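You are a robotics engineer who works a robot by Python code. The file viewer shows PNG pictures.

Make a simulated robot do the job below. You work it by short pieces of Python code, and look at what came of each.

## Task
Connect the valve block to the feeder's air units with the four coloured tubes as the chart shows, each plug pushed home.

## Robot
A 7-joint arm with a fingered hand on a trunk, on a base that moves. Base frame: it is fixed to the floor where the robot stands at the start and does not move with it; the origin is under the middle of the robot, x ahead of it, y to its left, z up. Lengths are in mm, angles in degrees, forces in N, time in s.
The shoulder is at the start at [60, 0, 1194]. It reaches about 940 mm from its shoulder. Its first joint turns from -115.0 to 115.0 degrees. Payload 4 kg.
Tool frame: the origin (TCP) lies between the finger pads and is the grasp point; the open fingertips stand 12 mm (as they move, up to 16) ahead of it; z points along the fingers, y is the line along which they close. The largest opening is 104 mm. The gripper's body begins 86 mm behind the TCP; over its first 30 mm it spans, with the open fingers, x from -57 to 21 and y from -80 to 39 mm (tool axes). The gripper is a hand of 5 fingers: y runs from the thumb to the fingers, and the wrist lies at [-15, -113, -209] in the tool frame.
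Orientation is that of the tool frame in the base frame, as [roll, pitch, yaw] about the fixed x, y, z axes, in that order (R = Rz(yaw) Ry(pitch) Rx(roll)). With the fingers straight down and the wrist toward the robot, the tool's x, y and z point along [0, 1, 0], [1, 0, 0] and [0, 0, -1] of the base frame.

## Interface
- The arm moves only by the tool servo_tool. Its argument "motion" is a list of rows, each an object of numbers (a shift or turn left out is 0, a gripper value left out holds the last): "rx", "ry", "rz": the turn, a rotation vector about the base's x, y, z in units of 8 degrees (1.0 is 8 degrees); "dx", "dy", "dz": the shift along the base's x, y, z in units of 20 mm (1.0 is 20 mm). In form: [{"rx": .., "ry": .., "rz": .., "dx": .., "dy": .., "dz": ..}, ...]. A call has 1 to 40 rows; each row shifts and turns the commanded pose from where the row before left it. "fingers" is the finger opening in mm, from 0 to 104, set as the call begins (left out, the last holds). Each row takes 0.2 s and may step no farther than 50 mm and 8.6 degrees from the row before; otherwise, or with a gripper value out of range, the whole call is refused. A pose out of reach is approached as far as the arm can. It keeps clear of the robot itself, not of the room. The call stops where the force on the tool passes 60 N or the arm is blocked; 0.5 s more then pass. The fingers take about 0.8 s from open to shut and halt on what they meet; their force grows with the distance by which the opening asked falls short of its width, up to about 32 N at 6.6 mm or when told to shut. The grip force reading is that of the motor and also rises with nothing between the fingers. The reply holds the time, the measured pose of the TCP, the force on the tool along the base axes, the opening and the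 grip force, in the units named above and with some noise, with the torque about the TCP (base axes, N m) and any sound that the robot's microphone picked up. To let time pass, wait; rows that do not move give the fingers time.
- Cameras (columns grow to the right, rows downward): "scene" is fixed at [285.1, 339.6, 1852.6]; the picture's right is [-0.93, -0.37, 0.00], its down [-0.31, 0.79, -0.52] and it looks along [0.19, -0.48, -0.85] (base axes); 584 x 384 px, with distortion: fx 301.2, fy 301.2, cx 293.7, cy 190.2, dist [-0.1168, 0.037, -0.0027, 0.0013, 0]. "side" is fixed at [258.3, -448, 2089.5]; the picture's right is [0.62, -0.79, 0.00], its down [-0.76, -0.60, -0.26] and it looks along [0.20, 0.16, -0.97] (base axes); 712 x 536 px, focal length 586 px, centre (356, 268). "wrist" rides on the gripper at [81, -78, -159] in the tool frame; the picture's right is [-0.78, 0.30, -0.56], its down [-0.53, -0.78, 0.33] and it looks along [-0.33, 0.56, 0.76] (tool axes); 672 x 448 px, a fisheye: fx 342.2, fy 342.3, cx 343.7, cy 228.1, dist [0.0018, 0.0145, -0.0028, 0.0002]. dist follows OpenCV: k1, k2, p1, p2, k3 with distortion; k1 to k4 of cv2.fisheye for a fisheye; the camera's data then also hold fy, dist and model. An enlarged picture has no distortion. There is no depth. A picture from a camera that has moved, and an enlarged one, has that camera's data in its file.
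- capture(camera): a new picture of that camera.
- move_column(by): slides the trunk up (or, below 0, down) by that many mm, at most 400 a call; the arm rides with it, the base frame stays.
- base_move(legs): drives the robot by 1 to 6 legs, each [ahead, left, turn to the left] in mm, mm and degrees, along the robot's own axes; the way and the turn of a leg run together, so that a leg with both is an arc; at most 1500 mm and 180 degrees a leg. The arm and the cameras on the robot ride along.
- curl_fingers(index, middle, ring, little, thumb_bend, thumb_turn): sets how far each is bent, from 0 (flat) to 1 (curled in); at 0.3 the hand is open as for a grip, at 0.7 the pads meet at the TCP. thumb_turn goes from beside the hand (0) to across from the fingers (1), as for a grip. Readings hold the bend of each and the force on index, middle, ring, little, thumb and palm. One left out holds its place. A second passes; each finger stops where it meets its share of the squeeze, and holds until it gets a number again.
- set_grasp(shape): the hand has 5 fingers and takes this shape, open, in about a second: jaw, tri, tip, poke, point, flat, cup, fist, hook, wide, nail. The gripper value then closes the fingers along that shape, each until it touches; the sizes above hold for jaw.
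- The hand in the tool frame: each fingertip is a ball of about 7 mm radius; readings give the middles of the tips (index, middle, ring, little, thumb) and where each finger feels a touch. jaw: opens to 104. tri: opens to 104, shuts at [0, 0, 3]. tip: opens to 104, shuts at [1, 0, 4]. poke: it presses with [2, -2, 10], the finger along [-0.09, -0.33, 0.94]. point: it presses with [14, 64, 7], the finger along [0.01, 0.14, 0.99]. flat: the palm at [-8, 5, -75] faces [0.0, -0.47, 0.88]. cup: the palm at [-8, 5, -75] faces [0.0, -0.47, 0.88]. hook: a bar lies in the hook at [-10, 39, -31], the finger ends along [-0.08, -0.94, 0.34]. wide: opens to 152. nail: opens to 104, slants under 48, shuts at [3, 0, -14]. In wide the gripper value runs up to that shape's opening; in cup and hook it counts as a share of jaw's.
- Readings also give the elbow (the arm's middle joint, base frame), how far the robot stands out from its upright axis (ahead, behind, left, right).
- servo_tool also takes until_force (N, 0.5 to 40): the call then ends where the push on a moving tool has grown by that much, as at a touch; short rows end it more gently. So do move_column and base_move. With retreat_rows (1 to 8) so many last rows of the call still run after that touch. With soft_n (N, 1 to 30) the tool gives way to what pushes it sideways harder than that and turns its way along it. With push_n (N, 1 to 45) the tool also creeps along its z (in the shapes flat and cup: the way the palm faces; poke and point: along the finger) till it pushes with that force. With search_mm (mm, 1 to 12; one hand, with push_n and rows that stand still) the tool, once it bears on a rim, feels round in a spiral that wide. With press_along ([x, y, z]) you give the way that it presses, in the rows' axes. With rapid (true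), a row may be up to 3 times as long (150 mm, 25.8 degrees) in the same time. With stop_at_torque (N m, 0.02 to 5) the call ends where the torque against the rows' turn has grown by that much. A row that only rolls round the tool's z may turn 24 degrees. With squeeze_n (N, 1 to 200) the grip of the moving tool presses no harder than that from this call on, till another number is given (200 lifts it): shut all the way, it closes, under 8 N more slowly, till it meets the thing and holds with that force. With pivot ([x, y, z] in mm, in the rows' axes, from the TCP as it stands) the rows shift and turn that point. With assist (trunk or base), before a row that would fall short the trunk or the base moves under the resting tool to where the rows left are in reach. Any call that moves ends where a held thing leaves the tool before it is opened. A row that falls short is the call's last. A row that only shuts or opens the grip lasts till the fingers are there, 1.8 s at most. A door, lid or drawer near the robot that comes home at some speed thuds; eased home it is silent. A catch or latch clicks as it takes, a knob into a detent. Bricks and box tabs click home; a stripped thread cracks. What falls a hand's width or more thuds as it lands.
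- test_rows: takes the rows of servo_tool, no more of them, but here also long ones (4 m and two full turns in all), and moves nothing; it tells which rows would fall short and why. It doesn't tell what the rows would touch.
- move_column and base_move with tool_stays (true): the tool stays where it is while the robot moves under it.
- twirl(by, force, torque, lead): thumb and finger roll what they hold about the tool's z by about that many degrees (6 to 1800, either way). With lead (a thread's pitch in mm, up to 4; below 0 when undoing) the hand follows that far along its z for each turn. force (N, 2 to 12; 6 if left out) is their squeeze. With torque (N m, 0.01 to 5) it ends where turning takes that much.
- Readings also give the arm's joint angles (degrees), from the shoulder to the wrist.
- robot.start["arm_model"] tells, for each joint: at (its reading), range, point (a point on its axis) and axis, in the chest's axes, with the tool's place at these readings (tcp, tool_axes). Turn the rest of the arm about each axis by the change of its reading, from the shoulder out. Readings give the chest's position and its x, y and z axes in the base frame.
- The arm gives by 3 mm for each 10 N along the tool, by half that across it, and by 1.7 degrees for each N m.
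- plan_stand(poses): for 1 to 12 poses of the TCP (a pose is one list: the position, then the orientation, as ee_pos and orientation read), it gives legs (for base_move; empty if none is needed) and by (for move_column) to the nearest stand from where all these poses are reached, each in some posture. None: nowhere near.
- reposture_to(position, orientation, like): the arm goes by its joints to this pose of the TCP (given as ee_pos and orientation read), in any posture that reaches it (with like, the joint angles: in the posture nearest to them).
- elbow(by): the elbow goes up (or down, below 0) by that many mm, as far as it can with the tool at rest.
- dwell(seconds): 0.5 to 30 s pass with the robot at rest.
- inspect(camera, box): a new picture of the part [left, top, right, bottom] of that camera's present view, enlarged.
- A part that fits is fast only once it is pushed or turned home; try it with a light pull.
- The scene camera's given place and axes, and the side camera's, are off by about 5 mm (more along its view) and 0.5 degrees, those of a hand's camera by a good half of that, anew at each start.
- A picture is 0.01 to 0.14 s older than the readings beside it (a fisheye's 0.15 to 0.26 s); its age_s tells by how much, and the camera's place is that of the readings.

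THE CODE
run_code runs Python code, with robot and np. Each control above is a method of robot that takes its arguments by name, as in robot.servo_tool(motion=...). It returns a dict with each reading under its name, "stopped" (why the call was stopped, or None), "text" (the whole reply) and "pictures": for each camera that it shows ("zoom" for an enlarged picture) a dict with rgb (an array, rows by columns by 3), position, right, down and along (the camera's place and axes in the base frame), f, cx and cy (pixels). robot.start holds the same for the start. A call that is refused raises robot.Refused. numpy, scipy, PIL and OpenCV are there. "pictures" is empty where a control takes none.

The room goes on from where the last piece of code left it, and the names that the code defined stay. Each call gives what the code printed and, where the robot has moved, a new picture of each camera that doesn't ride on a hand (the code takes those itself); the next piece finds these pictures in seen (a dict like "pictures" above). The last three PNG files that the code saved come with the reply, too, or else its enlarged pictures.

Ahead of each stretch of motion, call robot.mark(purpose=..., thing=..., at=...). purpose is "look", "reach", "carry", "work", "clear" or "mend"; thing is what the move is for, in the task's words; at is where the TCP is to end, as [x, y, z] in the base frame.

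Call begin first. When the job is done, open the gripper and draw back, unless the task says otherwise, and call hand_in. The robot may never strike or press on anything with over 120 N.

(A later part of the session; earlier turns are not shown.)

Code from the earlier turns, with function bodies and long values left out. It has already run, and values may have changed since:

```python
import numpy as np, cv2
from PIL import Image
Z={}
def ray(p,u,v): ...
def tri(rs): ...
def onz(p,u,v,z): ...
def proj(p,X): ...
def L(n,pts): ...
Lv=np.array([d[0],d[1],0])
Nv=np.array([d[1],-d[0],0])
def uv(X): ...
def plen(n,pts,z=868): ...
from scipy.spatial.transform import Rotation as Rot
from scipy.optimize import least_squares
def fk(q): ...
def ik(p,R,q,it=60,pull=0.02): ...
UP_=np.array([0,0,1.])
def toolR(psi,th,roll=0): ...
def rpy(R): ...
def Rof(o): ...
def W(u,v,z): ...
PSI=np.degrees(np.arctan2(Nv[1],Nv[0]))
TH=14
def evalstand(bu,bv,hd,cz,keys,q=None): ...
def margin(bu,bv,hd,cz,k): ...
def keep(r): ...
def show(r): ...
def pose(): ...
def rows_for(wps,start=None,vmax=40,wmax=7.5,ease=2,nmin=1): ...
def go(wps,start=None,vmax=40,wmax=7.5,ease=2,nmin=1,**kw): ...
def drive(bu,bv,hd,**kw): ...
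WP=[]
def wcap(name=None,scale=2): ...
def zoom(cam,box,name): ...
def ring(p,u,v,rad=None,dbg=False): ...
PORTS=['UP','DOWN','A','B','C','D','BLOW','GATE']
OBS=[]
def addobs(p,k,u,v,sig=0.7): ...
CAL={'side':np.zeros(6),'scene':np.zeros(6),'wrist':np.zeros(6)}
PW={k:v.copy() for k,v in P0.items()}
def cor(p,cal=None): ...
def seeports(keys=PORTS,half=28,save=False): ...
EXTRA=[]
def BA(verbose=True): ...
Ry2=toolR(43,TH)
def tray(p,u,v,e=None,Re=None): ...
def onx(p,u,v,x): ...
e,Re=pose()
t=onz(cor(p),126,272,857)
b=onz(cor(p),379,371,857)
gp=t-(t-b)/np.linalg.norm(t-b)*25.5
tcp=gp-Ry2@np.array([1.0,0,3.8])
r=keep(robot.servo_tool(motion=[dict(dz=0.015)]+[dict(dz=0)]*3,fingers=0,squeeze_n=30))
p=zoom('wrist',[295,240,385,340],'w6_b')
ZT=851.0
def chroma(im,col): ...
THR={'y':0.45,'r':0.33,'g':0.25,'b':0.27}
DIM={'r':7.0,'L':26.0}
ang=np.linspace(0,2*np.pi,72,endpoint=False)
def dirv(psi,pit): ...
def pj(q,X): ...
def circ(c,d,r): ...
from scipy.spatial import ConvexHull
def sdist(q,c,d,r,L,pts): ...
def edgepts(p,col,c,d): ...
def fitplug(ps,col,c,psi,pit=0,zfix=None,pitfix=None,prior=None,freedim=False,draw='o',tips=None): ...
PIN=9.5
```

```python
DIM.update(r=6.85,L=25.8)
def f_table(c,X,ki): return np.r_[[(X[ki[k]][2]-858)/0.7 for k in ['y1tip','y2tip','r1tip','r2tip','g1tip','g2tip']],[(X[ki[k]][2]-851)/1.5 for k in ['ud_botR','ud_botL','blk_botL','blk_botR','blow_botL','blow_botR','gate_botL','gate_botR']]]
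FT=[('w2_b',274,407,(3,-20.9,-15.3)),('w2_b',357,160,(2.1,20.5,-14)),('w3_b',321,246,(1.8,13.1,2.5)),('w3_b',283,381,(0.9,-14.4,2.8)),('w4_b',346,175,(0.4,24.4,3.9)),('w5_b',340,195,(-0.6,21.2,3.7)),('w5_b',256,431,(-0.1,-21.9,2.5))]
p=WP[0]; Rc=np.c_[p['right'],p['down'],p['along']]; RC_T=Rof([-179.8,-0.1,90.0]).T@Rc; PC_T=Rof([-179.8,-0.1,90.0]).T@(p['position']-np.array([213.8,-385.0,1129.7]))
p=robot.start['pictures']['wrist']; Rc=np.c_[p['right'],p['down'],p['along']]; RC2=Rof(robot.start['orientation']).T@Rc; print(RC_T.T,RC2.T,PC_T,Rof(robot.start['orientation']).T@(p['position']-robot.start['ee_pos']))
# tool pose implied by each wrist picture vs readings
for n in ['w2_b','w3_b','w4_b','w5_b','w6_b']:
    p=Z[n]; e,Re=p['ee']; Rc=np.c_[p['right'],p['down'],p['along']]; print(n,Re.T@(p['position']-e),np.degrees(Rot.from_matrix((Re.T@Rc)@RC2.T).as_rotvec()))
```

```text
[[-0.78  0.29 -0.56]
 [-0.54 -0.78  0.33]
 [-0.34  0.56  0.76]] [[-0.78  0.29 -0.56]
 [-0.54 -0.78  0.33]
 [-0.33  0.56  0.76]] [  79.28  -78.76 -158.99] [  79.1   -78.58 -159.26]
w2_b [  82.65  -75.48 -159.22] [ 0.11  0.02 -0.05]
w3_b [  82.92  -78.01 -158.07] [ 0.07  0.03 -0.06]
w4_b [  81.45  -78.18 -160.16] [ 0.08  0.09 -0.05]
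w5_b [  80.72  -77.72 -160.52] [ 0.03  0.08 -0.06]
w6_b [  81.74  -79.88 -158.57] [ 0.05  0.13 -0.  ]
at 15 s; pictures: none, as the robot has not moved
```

```python
import inspect as _i
RC_T=RC2.copy(); PC_T=np.array([81,-78,-159.])
def ftool(n,u,v):
    p=Z[n]; d=np.array([(u-p['cx'])/p['f'],(v-p['cy'])/p['f'],1]); return d/np.linalg.norm(d)
FTD=[(ftool(n,u,v),np.array(t)) for n,u,v,t in FT]
def f_tips(c,X,ki):
    o=PC_T+RC_T@c[2,:3]; R=RC_T@Rot.from_rotvec(np.radians(c[2,3:])).as_matrix()
    return np.concatenate([np.cross(t-o,R@d)/1.0 for d,t in FTD])
EXTRA[:]=[f_table,f_tips]
for o in OBS:
    if o['p']['cam']=='wrist' and 'view' not in o['p']:
        o['p']['view']='%.1f'%o['p']['position'][2]
for o in OBS:
    if o['p']['cam']=='wrist': o['p']['view']='%.1f_%.1f'%tuple(o['p']['position'][1:])
def BA(verbose=True):
    for o in OBS:
        if o['p']['cam']=='wrist': o['p']['view']='%.1f_%.1f'%tuple(o['p']['position'][1:])
    keys=sorted({o['k'] for o in OBS}); ki={k:i for i,k in enumerate(keys)}
    views=sorted({o['p']['view'] for o in OBS if o['p']['cam']=='wrist'}); vi={v:i for i,v in enumerate(views)}
    cams=['side','scene','wrist']; nv=len(views)
    x0=np.r_[np.concatenate([CAL[c] for c in cams]),np.zeros(6*nv),np.concatenate([PW[k] for k in keys])]
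    ci=np.array([cams.index(o['p']['cam']) for o in OBS]); vv=np.array([vi[o['p']['view']] if o['p']['cam']=='wrist' else nv for o in OBS]); kk=np.array([ki[o['k']] for o in OBS])
    Rm=[]
    for o in OBS:
        U_,_,Vt=np.linalg.svd(np.c_[o['p']['right'],o['p']['down'],o['p']['along']]); Rm.append(U_@Vt)
    Rm=np.array(Rm); Pm=np.array([o['p']['position'] for o in OBS]); 
    D=np.array([[(o['uv'][0]-o['p']['cx'])/o['p']['f'],(o['uv'][1]-o['p']['cy'])/o['p']['f'],1] for o in OBS]); D/=np.linalg.norm(D,axis=1)[:,None]
    SG=np.array([max(o['sig']/o['p']['f'],0.0005 if o['p']['cam']=='wrist' else 0.00025) for o in OBS])
    def res(x):
        c=x[:18].reshape(3,6); vw=np.vstack([x[18:18+6*nv].reshape(nv,6),np.zeros(6)]); X=x[18+6*nv:].reshape(-1,3)
        cc=c[ci]+vw[vv]
        pos=Pm+np.einsum('nij,nj->ni',Rm,cc[:,:3]); RR=Rm@Rot.from_rotvec(np.radians(cc[:,3:])).as_matrix()
        d=np.einsum('nji,nj->ni',RR,X[kk]-pos); d/=np.linalg.norm(d,axis=1)[:,None]
        r=[((d-D)/SG[:,None]).ravel(),(c/np.array([[4,4,8,.4,.4,.4],[4,4,8,.4,.4,.4],[2.5,2.5,3.5,.3,.3,.3]])).ravel(),(vw[:-1]/np.array([.9,.9,.9,.07,.07,.07])).ravel()]
        pp=np.array([X[ki[k]] for k in PORTS]); r.append((pp[:,2]-pp[:,2].mean())/0.15)
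        a=np.polyfit(pp@Lv,pp@Nv,1); r.append((pp@Nv-np.polyval(a,pp@Lv))/0.15)
        for f_ in EXTRA: r.append(np.atleast_1d(f_(c,X,ki)))
        return np.concatenate(r)
    s=least_squares(res,x0,loss='soft_l1',f_scale=2.0,x_scale='jac')
    c=s.x[:18].reshape(3,6); X=s.x[18+6*nv:].reshape(-1,3)
    for i,n in enumerate(cams): CAL[n]=c[i].copy()
    for k in keys: PW[k]=X[ki[k]].copy()
    global VCOR,PSIN,NN
    VCOR={v:s.x[18+6*i:24+6*i] for v,i in vi.items()}
    pp=np.array([PW[k] for k in PORTS]); PSIN=PSI-np.degrees(np.arctan(np.polyfit(pp@Lv,pp@Nv,1)[0])); NN=dirv(PSIN,0)
    if verbose:
        sd=np.sqrt(np.diag(np.linalg.inv(s.jac.T@s.jac)))
        print('cost',round(2*s.cost,1),'n',len(OBS)*2); 
        for i,n in enumerate(cams): print(n,c[i],'+-',sd[6*i:6*i+6])
        for k in PORTS: print(k,PW[k],uv(PW[k]),'+-',sd[18+6*nv+3*ki[k]:][:3])
        print('heading',PSIN); print({k:v[:3].round(1).tolist() for k,v in VCOR.items()})
    return s
s=BA()
x=fitplug([Z['w6_b'],Z['c_thumb']],'y',W(733,-74,858),43,draw='o1'); print(uv(x[:3]),x[3:])
x=fitplug([Z['w6_b']],'y',W(733,-74,858),43,draw='o2'); print(uv(x[:3]),x[3:])
e,Re=pose(); RI=toolR(PSIN,TH)
wps=[(e+UP_*35,Re),(W(700,-200,975),toolR(25,TH)),(W(690,-400,975),toolR(-3,TH)),(PW['GATE']-NN*85+UP_*8,RI)]
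rows=rows_for(wps,vmax=32); print(len(rows),robot.test_rows(motion=rows)['text'])
```

```text
cost 36.9 n 228
side [ 0.81  1.49  2.88 -0.18  0.17  0.04] +- [3.25 3.18 2.62 0.14 0.15 0.13]
scene [-3.32  0.78 -5.12 -0.07 -0.16  0.06] +- [3.16 3.06 3.27 0.14 0.15 0.15]
wrist [ 2.46 -1.42 -0.44  0.45 -0.07 -0.12] +- [0.48 0.67 1.33 0.12 0.07 0.1 ]
UP [835.96 -24.39 895.38] [821.52 156.62 895.38] +- [1.21 1.25 0.72]
DOWN [ 816.13 -112.4   895.38] [821.16  66.4  895.38] +- [1.05 1.09 0.72]
A [ 776.38 -288.74  895.4 ] [ 820.4  -114.36  895.4 ] +- [0.85 0.91 0.71]
B [ 765.35 -337.69  895.38] [ 820.19 -164.54  895.38] +- [0.85 0.92 0.72]
C [ 754.32 -386.62  895.38] [ 819.99 -214.7   895.38] +- [0.85 0.9  0.72]
D [ 743.29 -435.57  895.39] [ 819.78 -264.88  895.39] +- [0.86 0.88 0.72]
BLOW [ 709.07 -587.34  895.38] [ 819.13 -420.45  895.38] +- [0.99 0.92 0.71]
GATE [ 682.57 -704.87  895.38] [ 818.62 -540.93  895.38] +- [1.16 1.05 0.72]
heading -12.702592024657811
{'-147.0_1091.9': [-0.8, 0.9, 0.0], '-148.6_1051.6': [0.3, -0.9, 0.2], '-150.7_1063.7': [0.4, 0.1, 0.1], '-306.0_1289.1': [-0.0, -0.1, 0.1], '-412.3_1290.7': [0.1, 0.2, -0.2]}
[730.79 -69.65 857.65] [47.95 -0.56  6.84 25.78]
[731.04 -70.06 856.59] [48.54  0.75  6.86 25.79]
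20 every row is in reach
fingertips at the last pose, as now bent (base frame): [[600.0, -694.0, 899.0], [579.0, -676.0, 955.0], [563.0, -669.0, 958.0], [551.0, -666.0, 961.0], [604.0, -672.0, 900.0]]
at 15 s; pictures: scene, side, o1.png, o2.png
```

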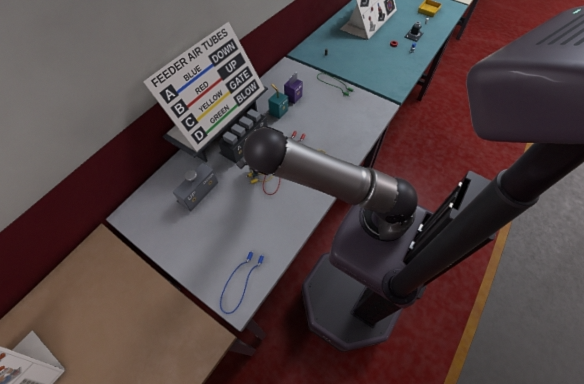

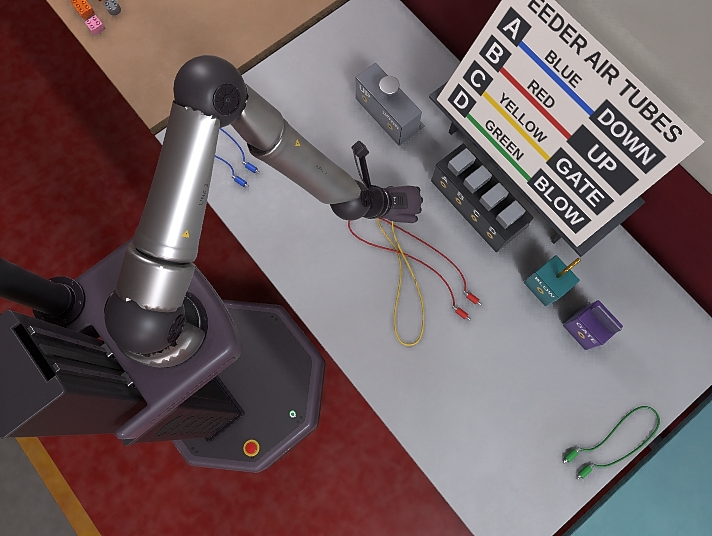

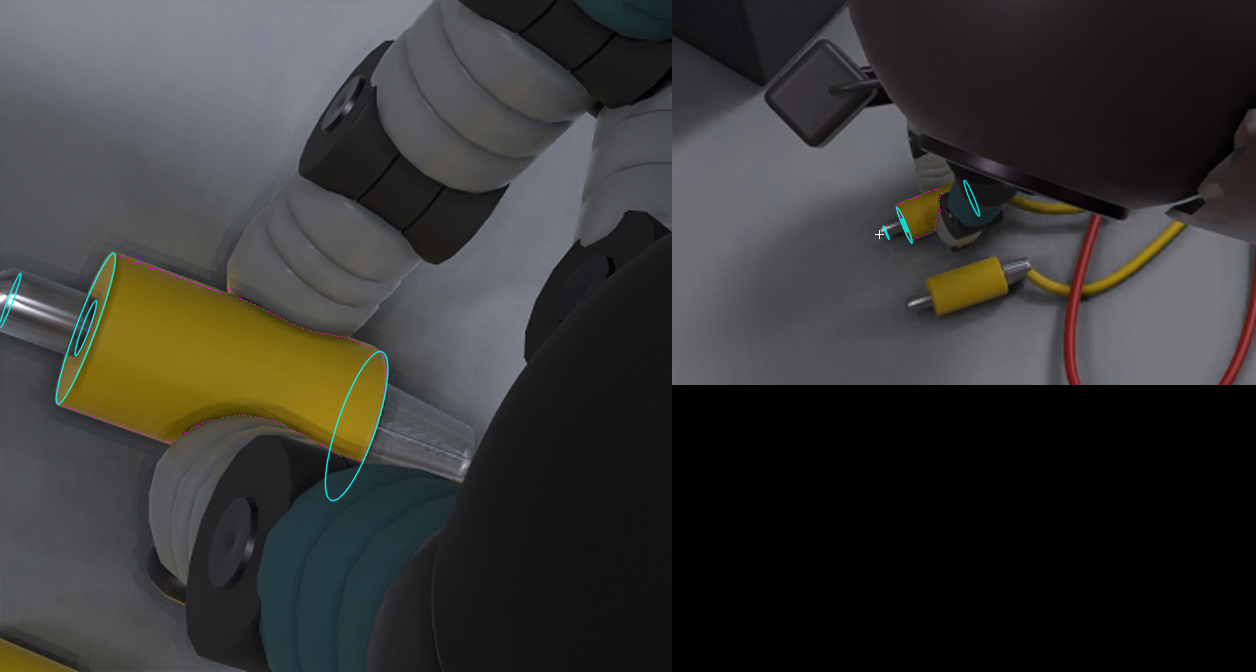

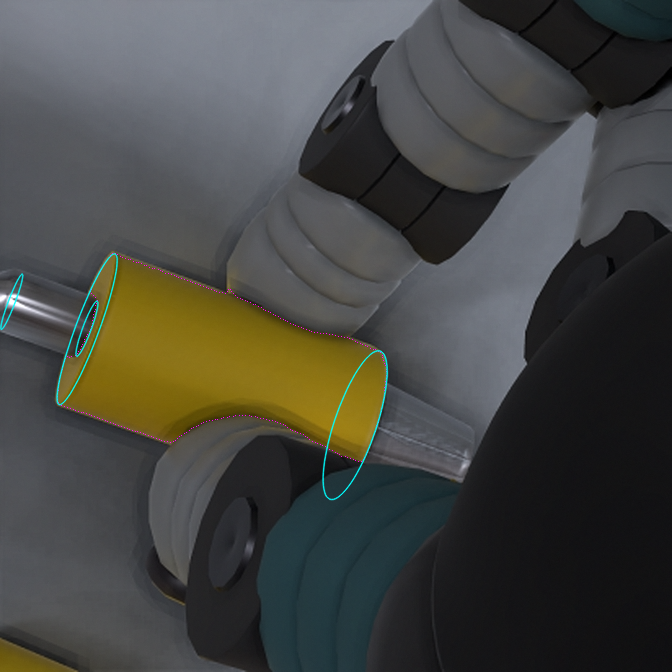

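```python
RI=toolR(PSIN-5,TH)
robot.mark(purpose='carry',thing='yellow tube, first plug to GATE',at=[float(v) for v in PW['GATE']-NN*17+UP_*4])
wps=[(e+UP_*35,Re),(W(700,-200,975),toolR(22,TH)),(W(690,-400,975),toolR(-6,TH)),(PW['GATE']-NN*75+UP_*4,RI)]
r=go(wps,vmax=32)
w=seeports(); Image.fromarray(w['rgb']).resize((1344,896),Image.LANCZOS).save('w.png')
p=zoom('wrist',[283,240,385,345],'wp')
e,Re=pose(); x=fitplug([p],'y',e+Re@np.array([4,-2,4.]),PSIN,draw='o1'); print(uv(x[:3]),x[3:],Re.T@(x[:3]-e))
u,v=proj(cor(dict(robot.start['pictures']['side'],cam='side')),PW['GATE']-NN*40); zoom('side',[u-40,v-30,u+40,v+30],'sz')
```

```text
{'stopped': 'stopped in row 20: the held thing left the tool; the commanded pose is now the measured one', 'time_s': 20.6, 'ee_pos': [608.6, -686.6, 900.4], 'orientation': [179.3, -13.9, -17.9], 'wrist_force': [0.0, -0.4, 0.1], 'moment': [0.05, 0.01, 0.05], 'opening': 0.0, 'grip_force': 8.6, 'finger forces': [0.0, 0.0, 0.0, 0.1, 0.1, 0.1], 'joint angles': [26.9, 71.5, -20.0, 57.9, -23.7, 25.9, 90.3]} uv [ 742.45 -539.06  900.4 ]
   tips [1.2, 5.9, 3.9] [1.1, -8.8, 2.5]
    ["joints allow a turn about the tool's z of: [40.0, -50.0]", 'stopped in row 20: the held thing left the tool; the commanded pose is now the measured one']
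ports seen (residual mm): [('GATE', np.float64(0.5), np.float64(1.4))]
[ 758.18 -535.07  858.82] [137.14 357.93   6.84  25.81] [ 4.85 -6.   43.96]
at 21 s; pictures: scene, side, wp.png, o1.png, sz.png
```

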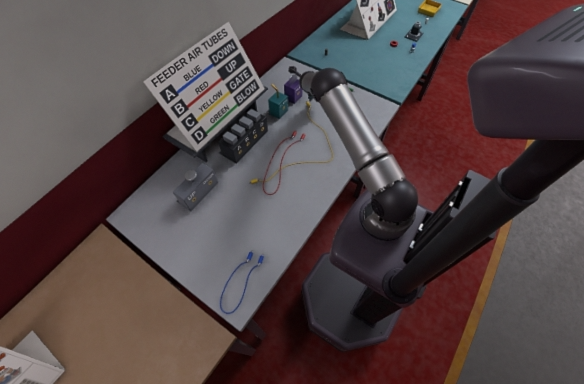

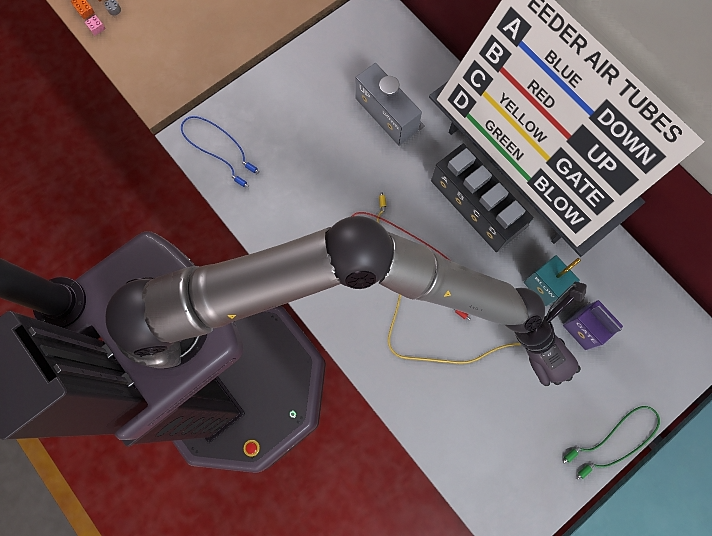

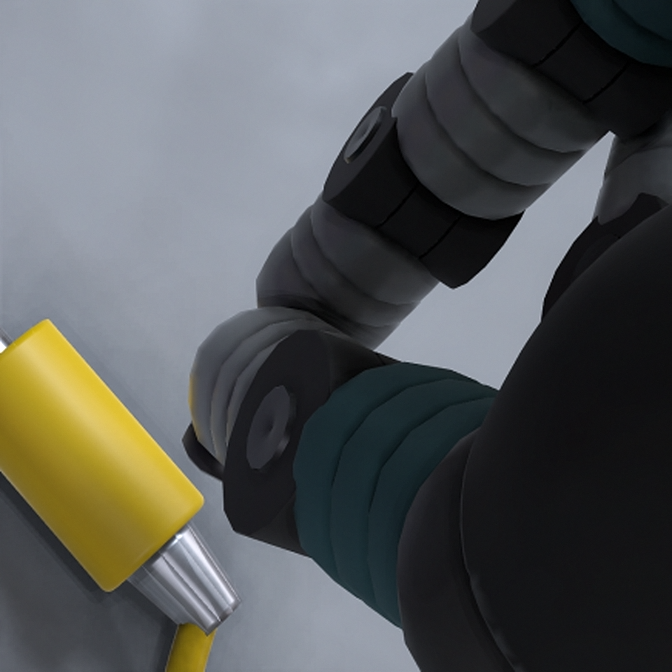

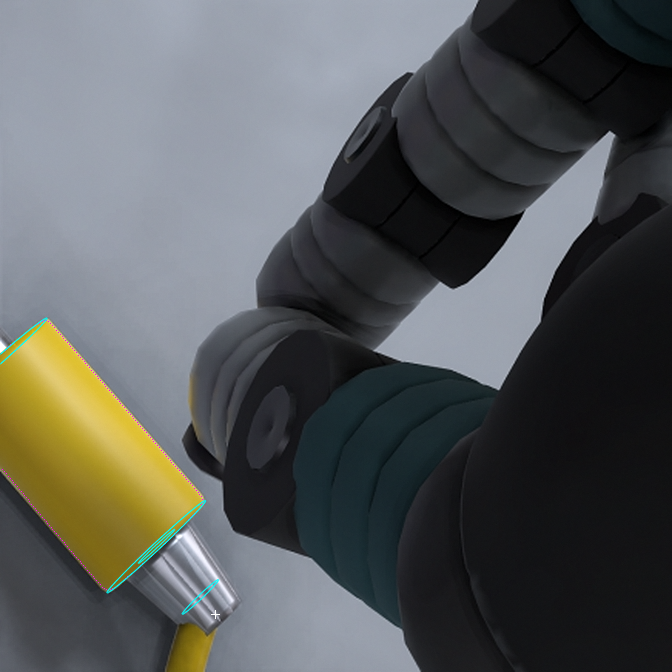

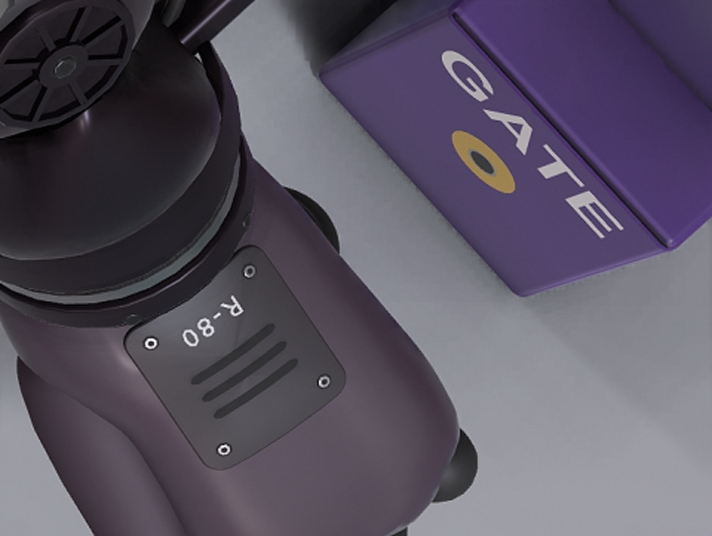

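```python
p=zoom('wrist',[250,250,370,370],'wp2')
x=fitplug([p],'y',W(758,-535,858),-43,zfix=858,pitfix=(0,1),draw='o1'); print(uv(x[:3]),x[3:]); XP=x
zoom('scene',[235,70,345,200],'c_all')
for xx in (-4,-2,0): print(onx(Z['w2_b'],424,240,xx))
p=zoom('wrist',[0,0,672,448],'wfull')
```

```text
[ 757.91 -535.2   858.03] [-43.41   0.55   6.87  25.89]
[ -4.     9.82 -26.31]
[ -2.     7.87 -29.46]
[  0.     5.91 -32.62]
at 21 s; pictures: o1.png, c_all.png, wfull.png
```

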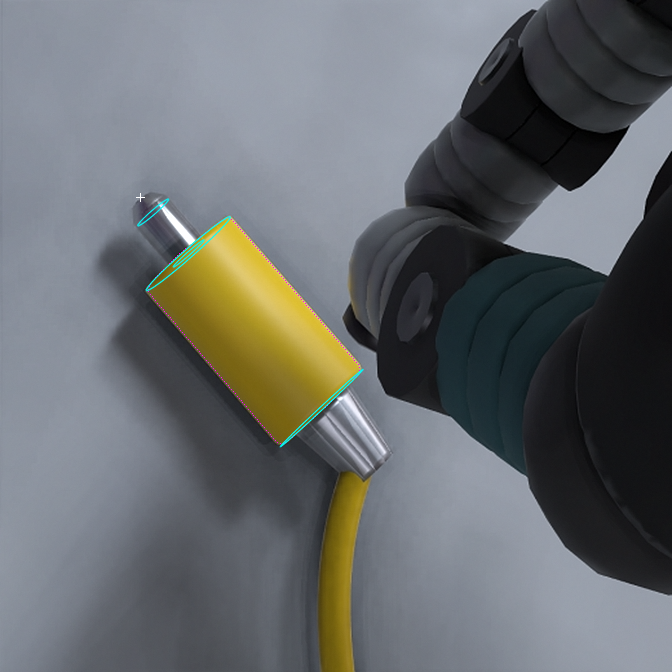

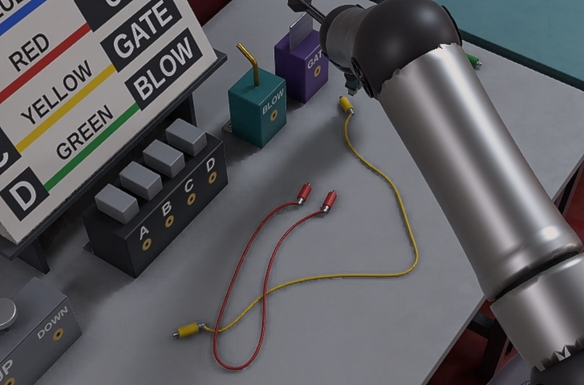

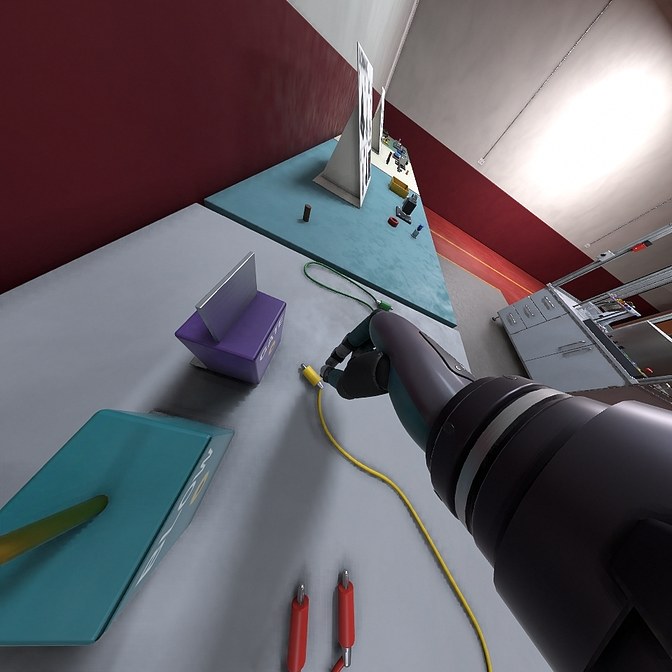

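```python
TH=6; NP=np.array([3.2,0,-14.5])   # pinch middle in the nail shape
def pickpose(x,back=5.5,th=None):
    R=toolR(x[3],TH if th is None else th); gp=np.r_[x[:2],ZT+7.8]-dirv(x[3],0)*back; return gp-R@NP,R
tcp,Rp=pickpose(XP)
robot.mark(purpose='mend',thing='yellow tube, dropped first plug',at=[float(v) for v in tcp])
r=drive(150,-210,PSI,tool_stays=True)
r=keep(robot.set_grasp(shape='nail')); show(r)
rows=rows_for([(tcp+UP_*26,Rp),(tcp,Rp)],vmax=10); print(len(rows),robot.test_rows(motion=rows)['text'])
```

```text
{'stopped': 'stopped in leg 1: the held thing left the tool; the commanded pose is now the measured one', 'time_s': 22.3, 'ee_pos': [608.6, -686.6, 900.4], 'orientation': [179.3, -13.9, -17.9], 'wrist_force': [0.5, -0.5, 0.3], 'moment': [0.0, 0.03, 0.03], 'opening': 0.0, 'grip_force': 26.7, 'finger forces': [0.0, 0.0, 0.0, 0.0, 0.0, 0.0], 'joint angles': [27.0, 71.5, -20.0, 57.9, -23.7, 25.9, 90.3]} uv [ 742.45 -539.06  900.4 ]
   tips [2.1, 3.2, 4.0] [-2.4, -2.8, 1.5]
    ['stopped in leg 1: the held thing left the tool; the commanded pose is now the measured one']
[127.7, -85.4, -12.5] [130.2, -84.4, 1193.5]
{'stopped': None, 'time_s': 23.2, 'ee_pos': [608.7, -686.6, 900.4], 'orientation': [179.3, -13.9, -17.9], 'wrist_force': [-0.1, 0.0, 0.7], 'moment': [0.01, 0.02, -0.03], 'opening': 96.3, 'grip_force': 0.0, 'finger forces': [0.1, 0.0, 0.0, 0.0, 0.1, 0.0], 'joint angles': [27.0, 71.5, -20.0, 57.9, -23.7, 25.9, 90.3]} uv [ 742.55 -539.04  900.4 ]
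   tips [0.1, 55.9, 2.3] [0.3, -53.7, 3.0]
9 every row is in reach
fingertips at the last pose, as now bent (base frame): [[580.0, -724.0, 841.0], [613.0, -670.0, 891.0], [602.0, -656.0, 898.0], [594.0, -647.0, 902.0], [658.0, -642.0, 841.0]]
at 23 s; pictures: scene, side
```

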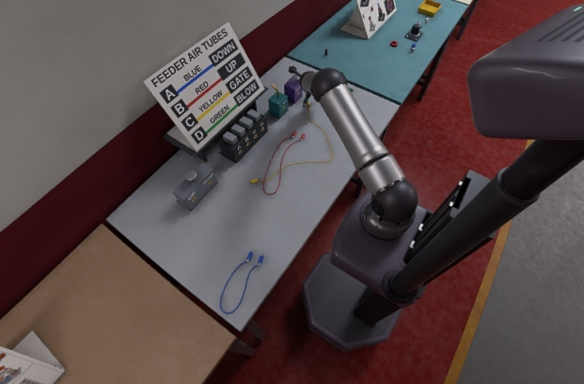

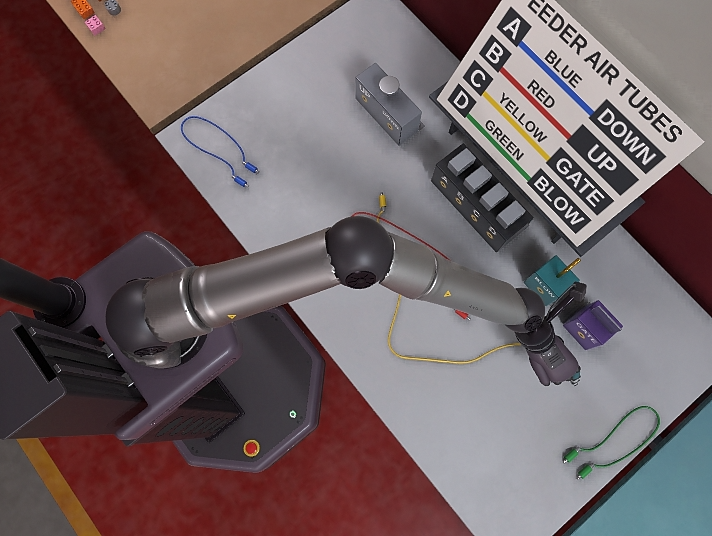

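```python
r=drive(150,-210,PSI,tool_stays=True)
assert r['stopped'] is None
r=go([(tcp+UP_*20,Rp)],vmax=10,fingers=26,nmin=6); print(r['fingertips'],r['bend'])
w=seeports()
p=zoom('wrist',[285,235,400,355],'wp')
x=fitplug([p],'y',XP[:3],XP[3],zfix=858,pitfix=(0,1),draw='o1'); print(uv(x[:3]),x[3:]); XP2=x
```

```text
{'stopped': None, 'time_s': 27.2, 'ee_pos': [609.3, -685.6, 901.6], 'orientation': [179.3, -13.9, -17.9], 'wrist_force': [-0.4, -0.6, 0.8], 'moment': [0.05, 0.03, 0.0], 'opening': 103.3, 'grip_force': 0.1, 'finger forces': [0.0, 0.0, 0.0, 0.0, 0.0, 0.0], 'joint angles': [3.1, 64.6, -31.6, 81.6, -21.5, 20.0, 106.1]} uv [ 742.92 -537.93  901.6 ]
   tips [-0.3, 58.0, 1.7] [-0.1, -58.3, 1.3]
[104.1, -237.3, -12.7] [103.8, -233.8, 1193.4]
{'stopped': None, 'time_s': 29.5, 'ee_pos': [620.4, -680.8, 864.9], 'orientation': [179.9, -5.9, -43.5], 'wrist_force': [0.4, 0.9, 0.5], 'moment': [0.01, 0.04, 0.01], 'opening': 25.5, 'grip_force': 0.0, 'finger forces': [0.0, 0.0, 0.0, 0.1, 0.0, 0.1], 'joint angles': [6.4, 76.5, -28.8, 56.7, -11.1, 54.8, 114.6]} uv [ 752.72 -530.85  864.9 ]
   tips [1.6, 20.6, -13.4] [2.1, -20.9, -15.1]
    ["joints allow a turn about the tool's z of: [50.0, -210.0]"]
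[[1.6, 20.6, -13.4], [-9.2, -4.5, -47.4], [-24.4, -7.0, -55.0], [-36.8, -8.3, -60.7], [2.1, -20.9, -15.1]] [0.71, 0.93, 0.95, 0.96, 0.5, 1.0]
ports seen (residual mm): []
[ 758.76 -534.79  857.95] [-44.27  -1.57   6.84  25.69]
at 30 s; pictures: scene, side, wp.png, o1.png
```

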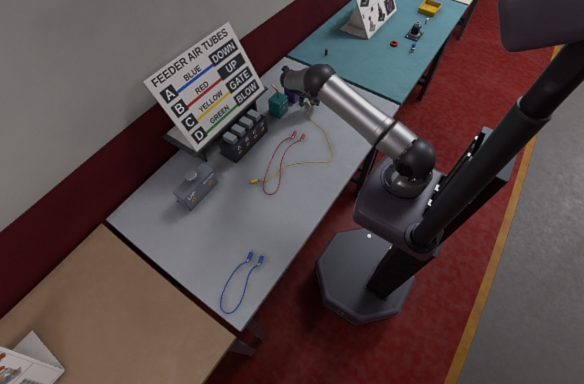

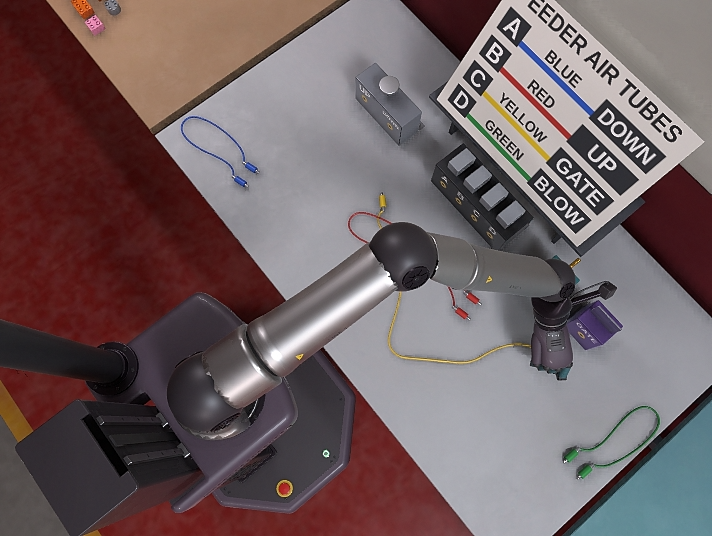

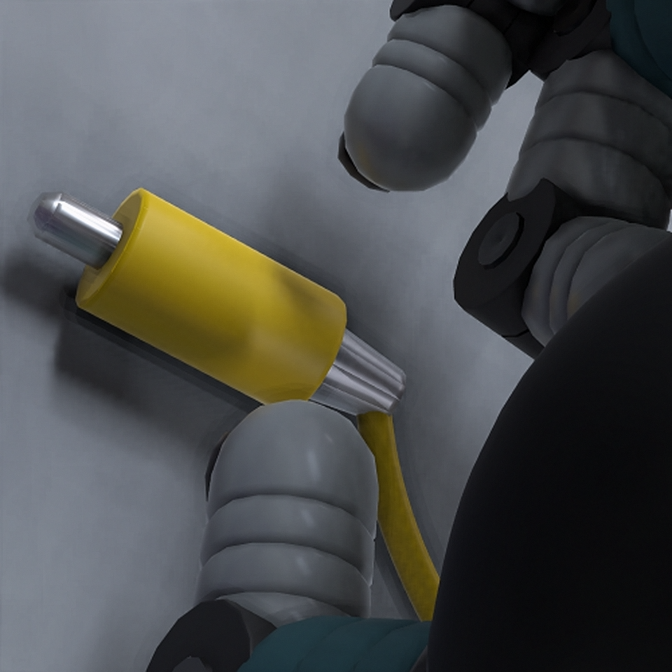

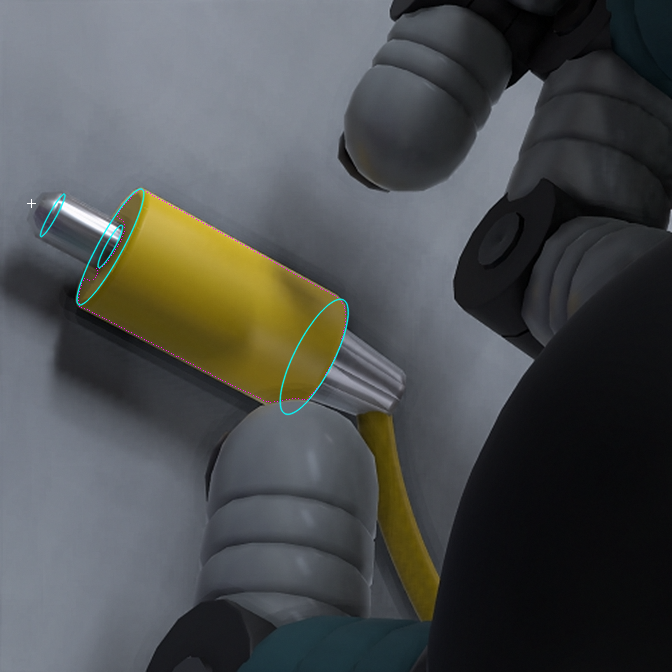

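```python
def campose(p):
    U_,_,Vt=np.linalg.svd(np.c_[p['right'],p['down'],p['along']]); Re=U_@Vt@RC_T.T; return p['position']-Re@PC_T,Re
def intool(p,x):
    e,Re=campose(p); d=Re.T@dirv(x[3],x[4]); return Re.T@(x[:3]-e),d,(round(np.degrees(np.arcsin(d[1])),1),round(np.degrees(np.arctan2(d[2],d[0])),1))
ec,Rc=campose(p); print(ec,pose()[0],intool(p,XP2))
for a,z in [((411,125),-14),((296,480),-15)]:
    o,d=ray(cor(p),*a); o=Rc.T@(o-ec); d=Rc.T@d; print(o+d*(z-o[2])/d[2])
XP2[3]=-43.7
tcp,Rp=pickpose(XP2); print(tcp-ec)
r=go([(tcp+UP_*8,Rp),(tcp-UP_*5,Rp)],start=(ec,Rc),vmax=4,ease=0,until_force=2.5)
p=zoom('wrist',[300,225,410,335],'wp')
```

```text
[ 620.47 -680.07  863.36] [ 620.4 -680.8  864.9] (array([7.07, 0.86, 6.16]), array([0.99, 0.01, 0.13]), (np.float64(0.8), np.float64(7.5)))
[  1.78  20.62 -14.  ]
[  1.91 -20.05 -15.  ]
[ -0.2   -0.94 -19.31]
{'stopped': "stopped in row 7: the force on the tool changed by as much as was asked; the commanded pose now lies on the row's line, as far along as the tool got", 'time_s': 31.6, 'ee_pos': [617.8, -683.2, 844.1], 'orientation': [180.0, -5.9, -43.5], 'wrist_force': [0.4, 0.0, 0.8], 'moment': [0.03, 0.02, -0.02], 'opening': 26.6, 'grip_force': 0.1, 'finger forces': [0.0, 0.0, 0.1, 0.0, 0.4, 0.1], 'joint angles': [6.9, 79.1, -28.8, 55.0, -10.7, 54.0, 115.2]} uv [ 750.7  -533.75  844.1 ]
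   tips [2.1, 21.1, -14.1] [2.1, -20.9, -15.1]
    ['touch: [-, -, -, -, [-2.5, -23.5, -7.3]]', "joints allow a turn about the tool's z of: [40.0, -210.0]", "stopped in row 7: the force on the tool changed by as much as was asked; the commanded pose now lies on the row's line, as far along as the tool got"]
at 32 s; pictures: scene, side, wp.png
```

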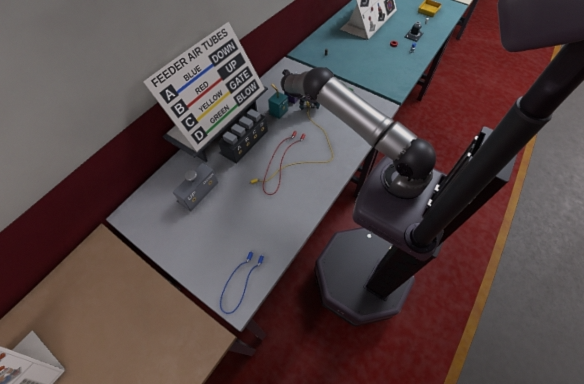

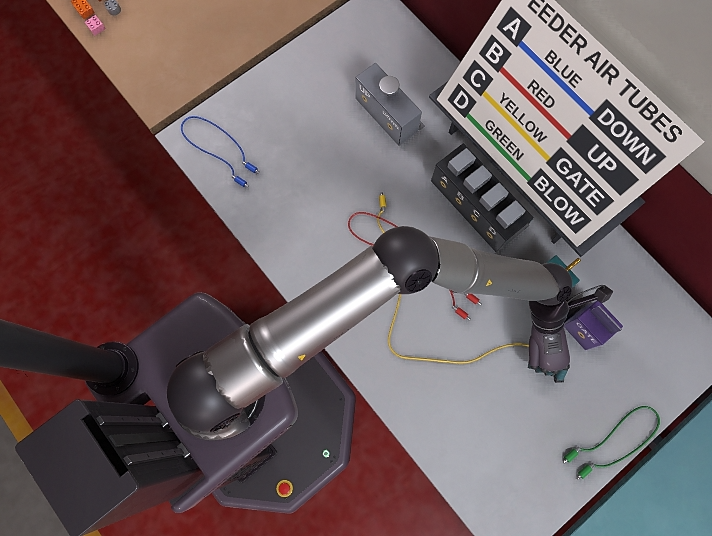

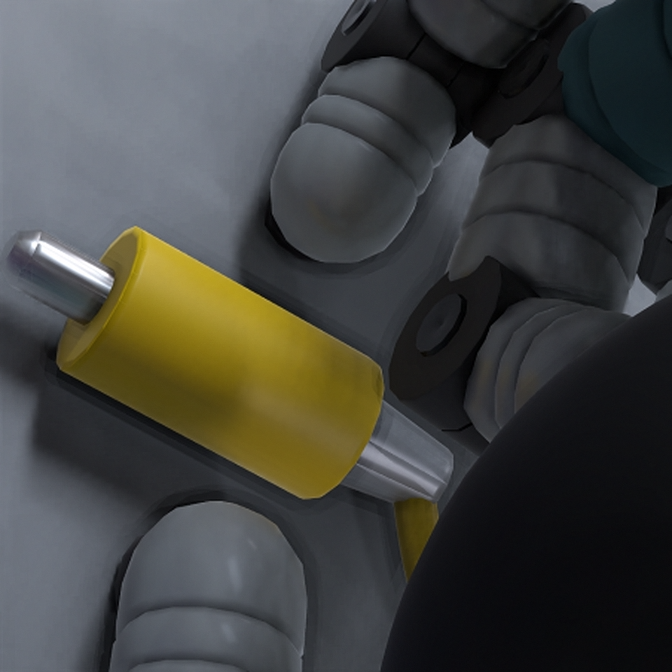

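```python
r=keep(robot.servo_tool(motion=[dict(dz=0)],fingers=0,squeeze_n=5,push_n=3)); show(r); print(r['fingertips'],r['bend'])
p=zoom('wrist',[295,225,405,335],'wp')
e,Re=campose(p); x=fitplug([p],'y',XP2[:3],XP2[3],draw='o1'); print(uv(x[:3]),x[3:],intool(p,x))
```

```text
{'stopped': None, 'time_s': 33.5, 'ee_pos': [619.2, -682.8, 842.5], 'orientation': [179.9, -6.0, -43.5], 'wrist_force': [0.0, 1.5, 4.5], 'moment': [-0.02, -0.01, 0.0], 'opening': 8.6, 'grip_force': 5.3, 'finger forces': [7.1, 0.0, 0.0, 0.0, 6.8, 0.0], 'joint angles': [7.0, 79.4, -28.8, 54.5, -10.7, 54.2, 115.3]} uv [ 751.98 -533.06  842.5 ]
   tips [4.3, 10.1, -13.9] [3.1, -13.7, -14.5]
    ['touch: [[4.1, 7.4, -12.3], -, -, -, [1.7, -7.5, -12.6]]', "joints allow a turn about the tool's z of: [40.0, -210.0]"]
[[4.3, 10.1, -13.9], [-10.2, -2.1, -55.4], [-24.8, -7.1, -62.6], [-35.4, -6.1, -67.8], [3.1, -13.7, -14.5]] [0.74, 0.98, 1.0, 1.0, 0.5, 1.0]
[ 758.73 -537.66  857.07] [-42.28  -3.12   6.9   25.74] (array([  8.09,  -1.03, -13.71]), array([ 0.99, -0.02,  0.16]), (np.float64(-1.2), np.float64(9.2)))
at 34 s; pictures: scene, side, wp.png, o1.png
```

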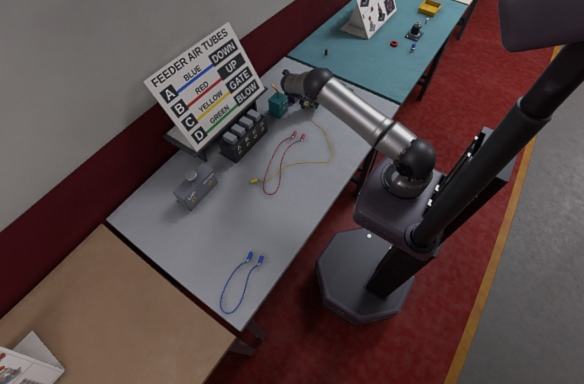

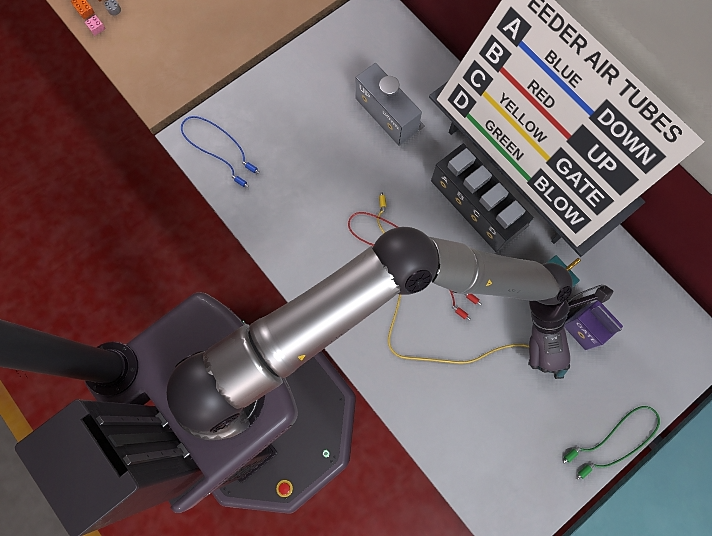

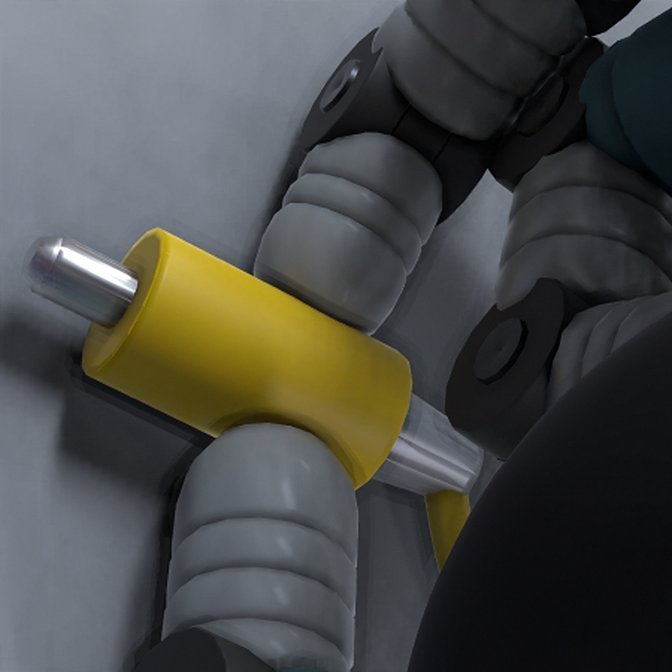

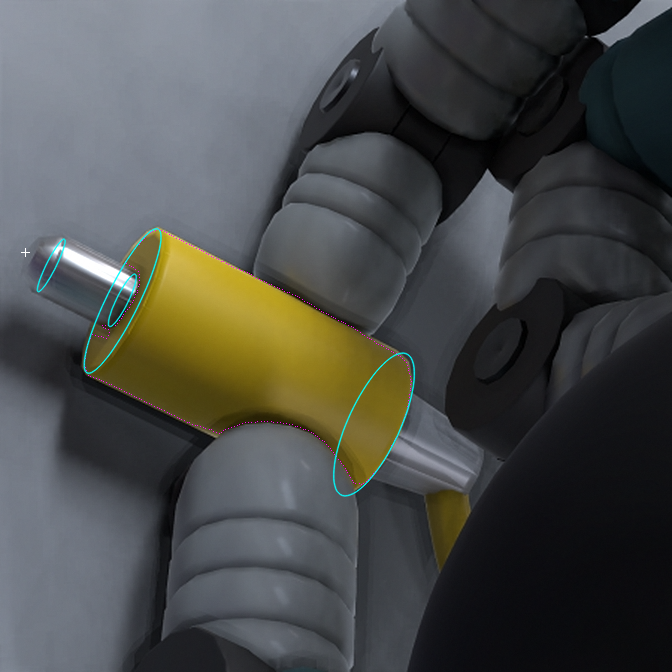

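```python
Z['wg1']=Z['wp']
CH=0.0
def sdist(q,c,d,r,L,pts):
    H=ConvexHull(pj(q,np.vstack([circ(c+d*L/2,d,r-CH),circ(c+d*(L/2-CH),d,r),circ(c-d*(L/2-CH),d,r),circ(c-d*L/2,d,r-CH)]))); return (pts@H.equations[:,:2].T+H.equations[:,2]).max(1)
DIM.update(r=6.9,L=26)
for CH in (0.05,0.4,0.7,1.0):
    out=[]
    for n,c_,ps in [('w4_b',W(733,-74,858),43),('w5_b',W(733,-74,858),43),('w5_b',W(701,-52,858),43),('wp2',XP[:3],-43),('wg1',XP[:3],-43)]:
        x=fitplug([Z[n]],'y',c_,ps,zfix=858,freedim=True,draw=None); out.append(x[3:].round(2).tolist())
    print(CH,out)
im=Z['wg1']['rgb'][210:400,10:220]; Image.fromarray(cv2.resize(im,None,fx=4,fy=4,interpolation=cv2.INTER_CUBIC)).save('o.png')
```

```text
0.05 [[43.86, 0.12, 6.75, 25.61], [43.68, -0.39, 6.85, 25.9], [43.55, -1.05, 6.86, 26.05], [-43.42, 0.58, 6.87, 26.02], [-41.23, -0.71, 6.91, 25.39]]
0.4 [[43.44, -1.0, 6.76, 25.88], [43.19, -1.59, 6.86, 26.19], [43.25, -2.85, 6.87, 26.4], [-43.23, 1.15, 6.87, 26.06], [-42.18, -2.6, 6.92, 25.76]]
0.7 [[42.96, -2.25, 6.76, 26.13], [42.65, -2.87, 6.86, 26.44], [43.05, -4.05, 6.88, 26.64], [-43.28, 0.99, 6.88, 26.14], [-42.42, -3.01, 6.92, 26.0]]
1.0 [[42.15, -4.3, 6.76, 26.45], [41.95, -4.52, 6.86, 26.72], [42.72, -5.97, 6.89, 26.94], [-43.32, 0.88, 6.88, 26.2], [-42.82, -3.74, 6.92, 26.24]]
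at 34 s; pictures: o.png
```

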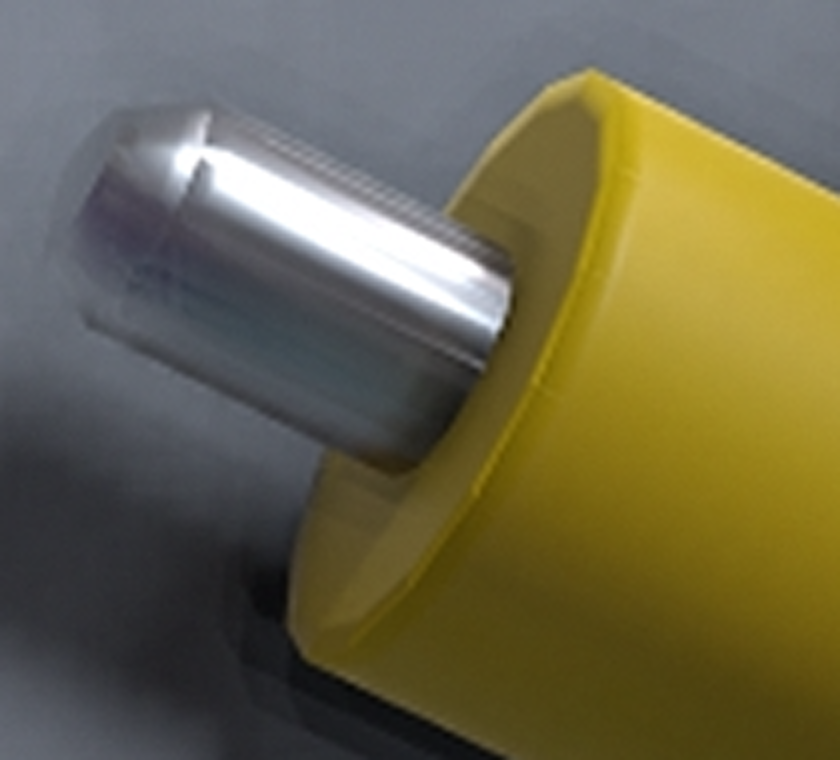

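```python
CH=0.05; DIM.update(r=6.87,L=25.8); TIPD=22.5
def align(d_t,roll=0):
    R=toolR(PSIN,TH,roll); d=R@d_t; ax=np.cross(d,NN); return Rot.from_rotvec(ax/np.linalg.norm(ax)*np.arcsin(np.linalg.norm(ax))).as_matrix()@R
def inspose(port,c_t,d_t,gap,roll=0):
    R=align(d_t,roll); return port-NN*(gap+TIPD)-R@c_t,R
p=Z['wg1']; x=fitplug([p],'y',XP2[:3],XP2[3],pitfix=(0,0.3),draw=None); c_t,d_t,a=intool(p,x); print(c_t,a,uv(x[:3]))
ec,Rc=campose(p); e=(ec+pose()[0])/2
tp,Rt=inspose(PW['GATE'],c_t,d_t,25)
robot.mark(purpose='carry',thing='yellow tube, first plug to GATE',at=[float(v) for v in inspose(PW['GATE'],c_t,d_t,-9.5)[0]])
r=go([(e+UP_*16,Rc),(tp,Rt)],start=(e,Rc),vmax=8,wmax=7,ease=1)
p=zoom('wrist',[295,225,405,335],'wp')
e,Re=campose(p); x=fitplug([p],'y',e+Re@c_t,PSIN,draw='o1'); print(uv(x[:3]),x[3:],intool(p,x))
p2=zoom('wrist',[215,170,395,340],'wq')
```

```text
[  7.8   -0.74 -13.13] (np.float64(-2.7), np.float64(6.1)) [ 758.4  -537.8   856.47]
{'stopped': None, 'time_s': 35.7, 'ee_pos': [630.2, -692.6, 880.9], 'orientation': [179.8, -6.2, -15.7], 'wrist_force': [0.3, -0.4, 0.7], 'moment': [-0.01, 0.04, 0.0], 'opening': 8.7, 'grip_force': 4.7, 'finger forces': [5.1, 0.1, 0.1, 0.1, 5.1, 0.0], 'joint angles': [6.7, 69.2, -27.5, 69.9, -19.0, 30.9, 96.4]} uv [ 764.83 -540.25  880.9 ]
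   tips [2.8, 9.7, -13.7] [3.1, -13.7, -14.5]
    ['touch: [[2.9, 5.6, -13.6], -, -, -, [2.3, -7.7, -15.3]]', "joints allow a turn about the tool's z of: [70.0, -170.0]"]
[ 770.1  -540.74  892.76] [-20.14 -13.52   6.91  25.78] (array([  6.15,   0.03, -11.56]), array([0.94, 0.08, 0.34]), (np.float64(4.3), np.float64(19.8)))
at 36 s; pictures: scene, side, wp.png, o1.png, wq.png
```

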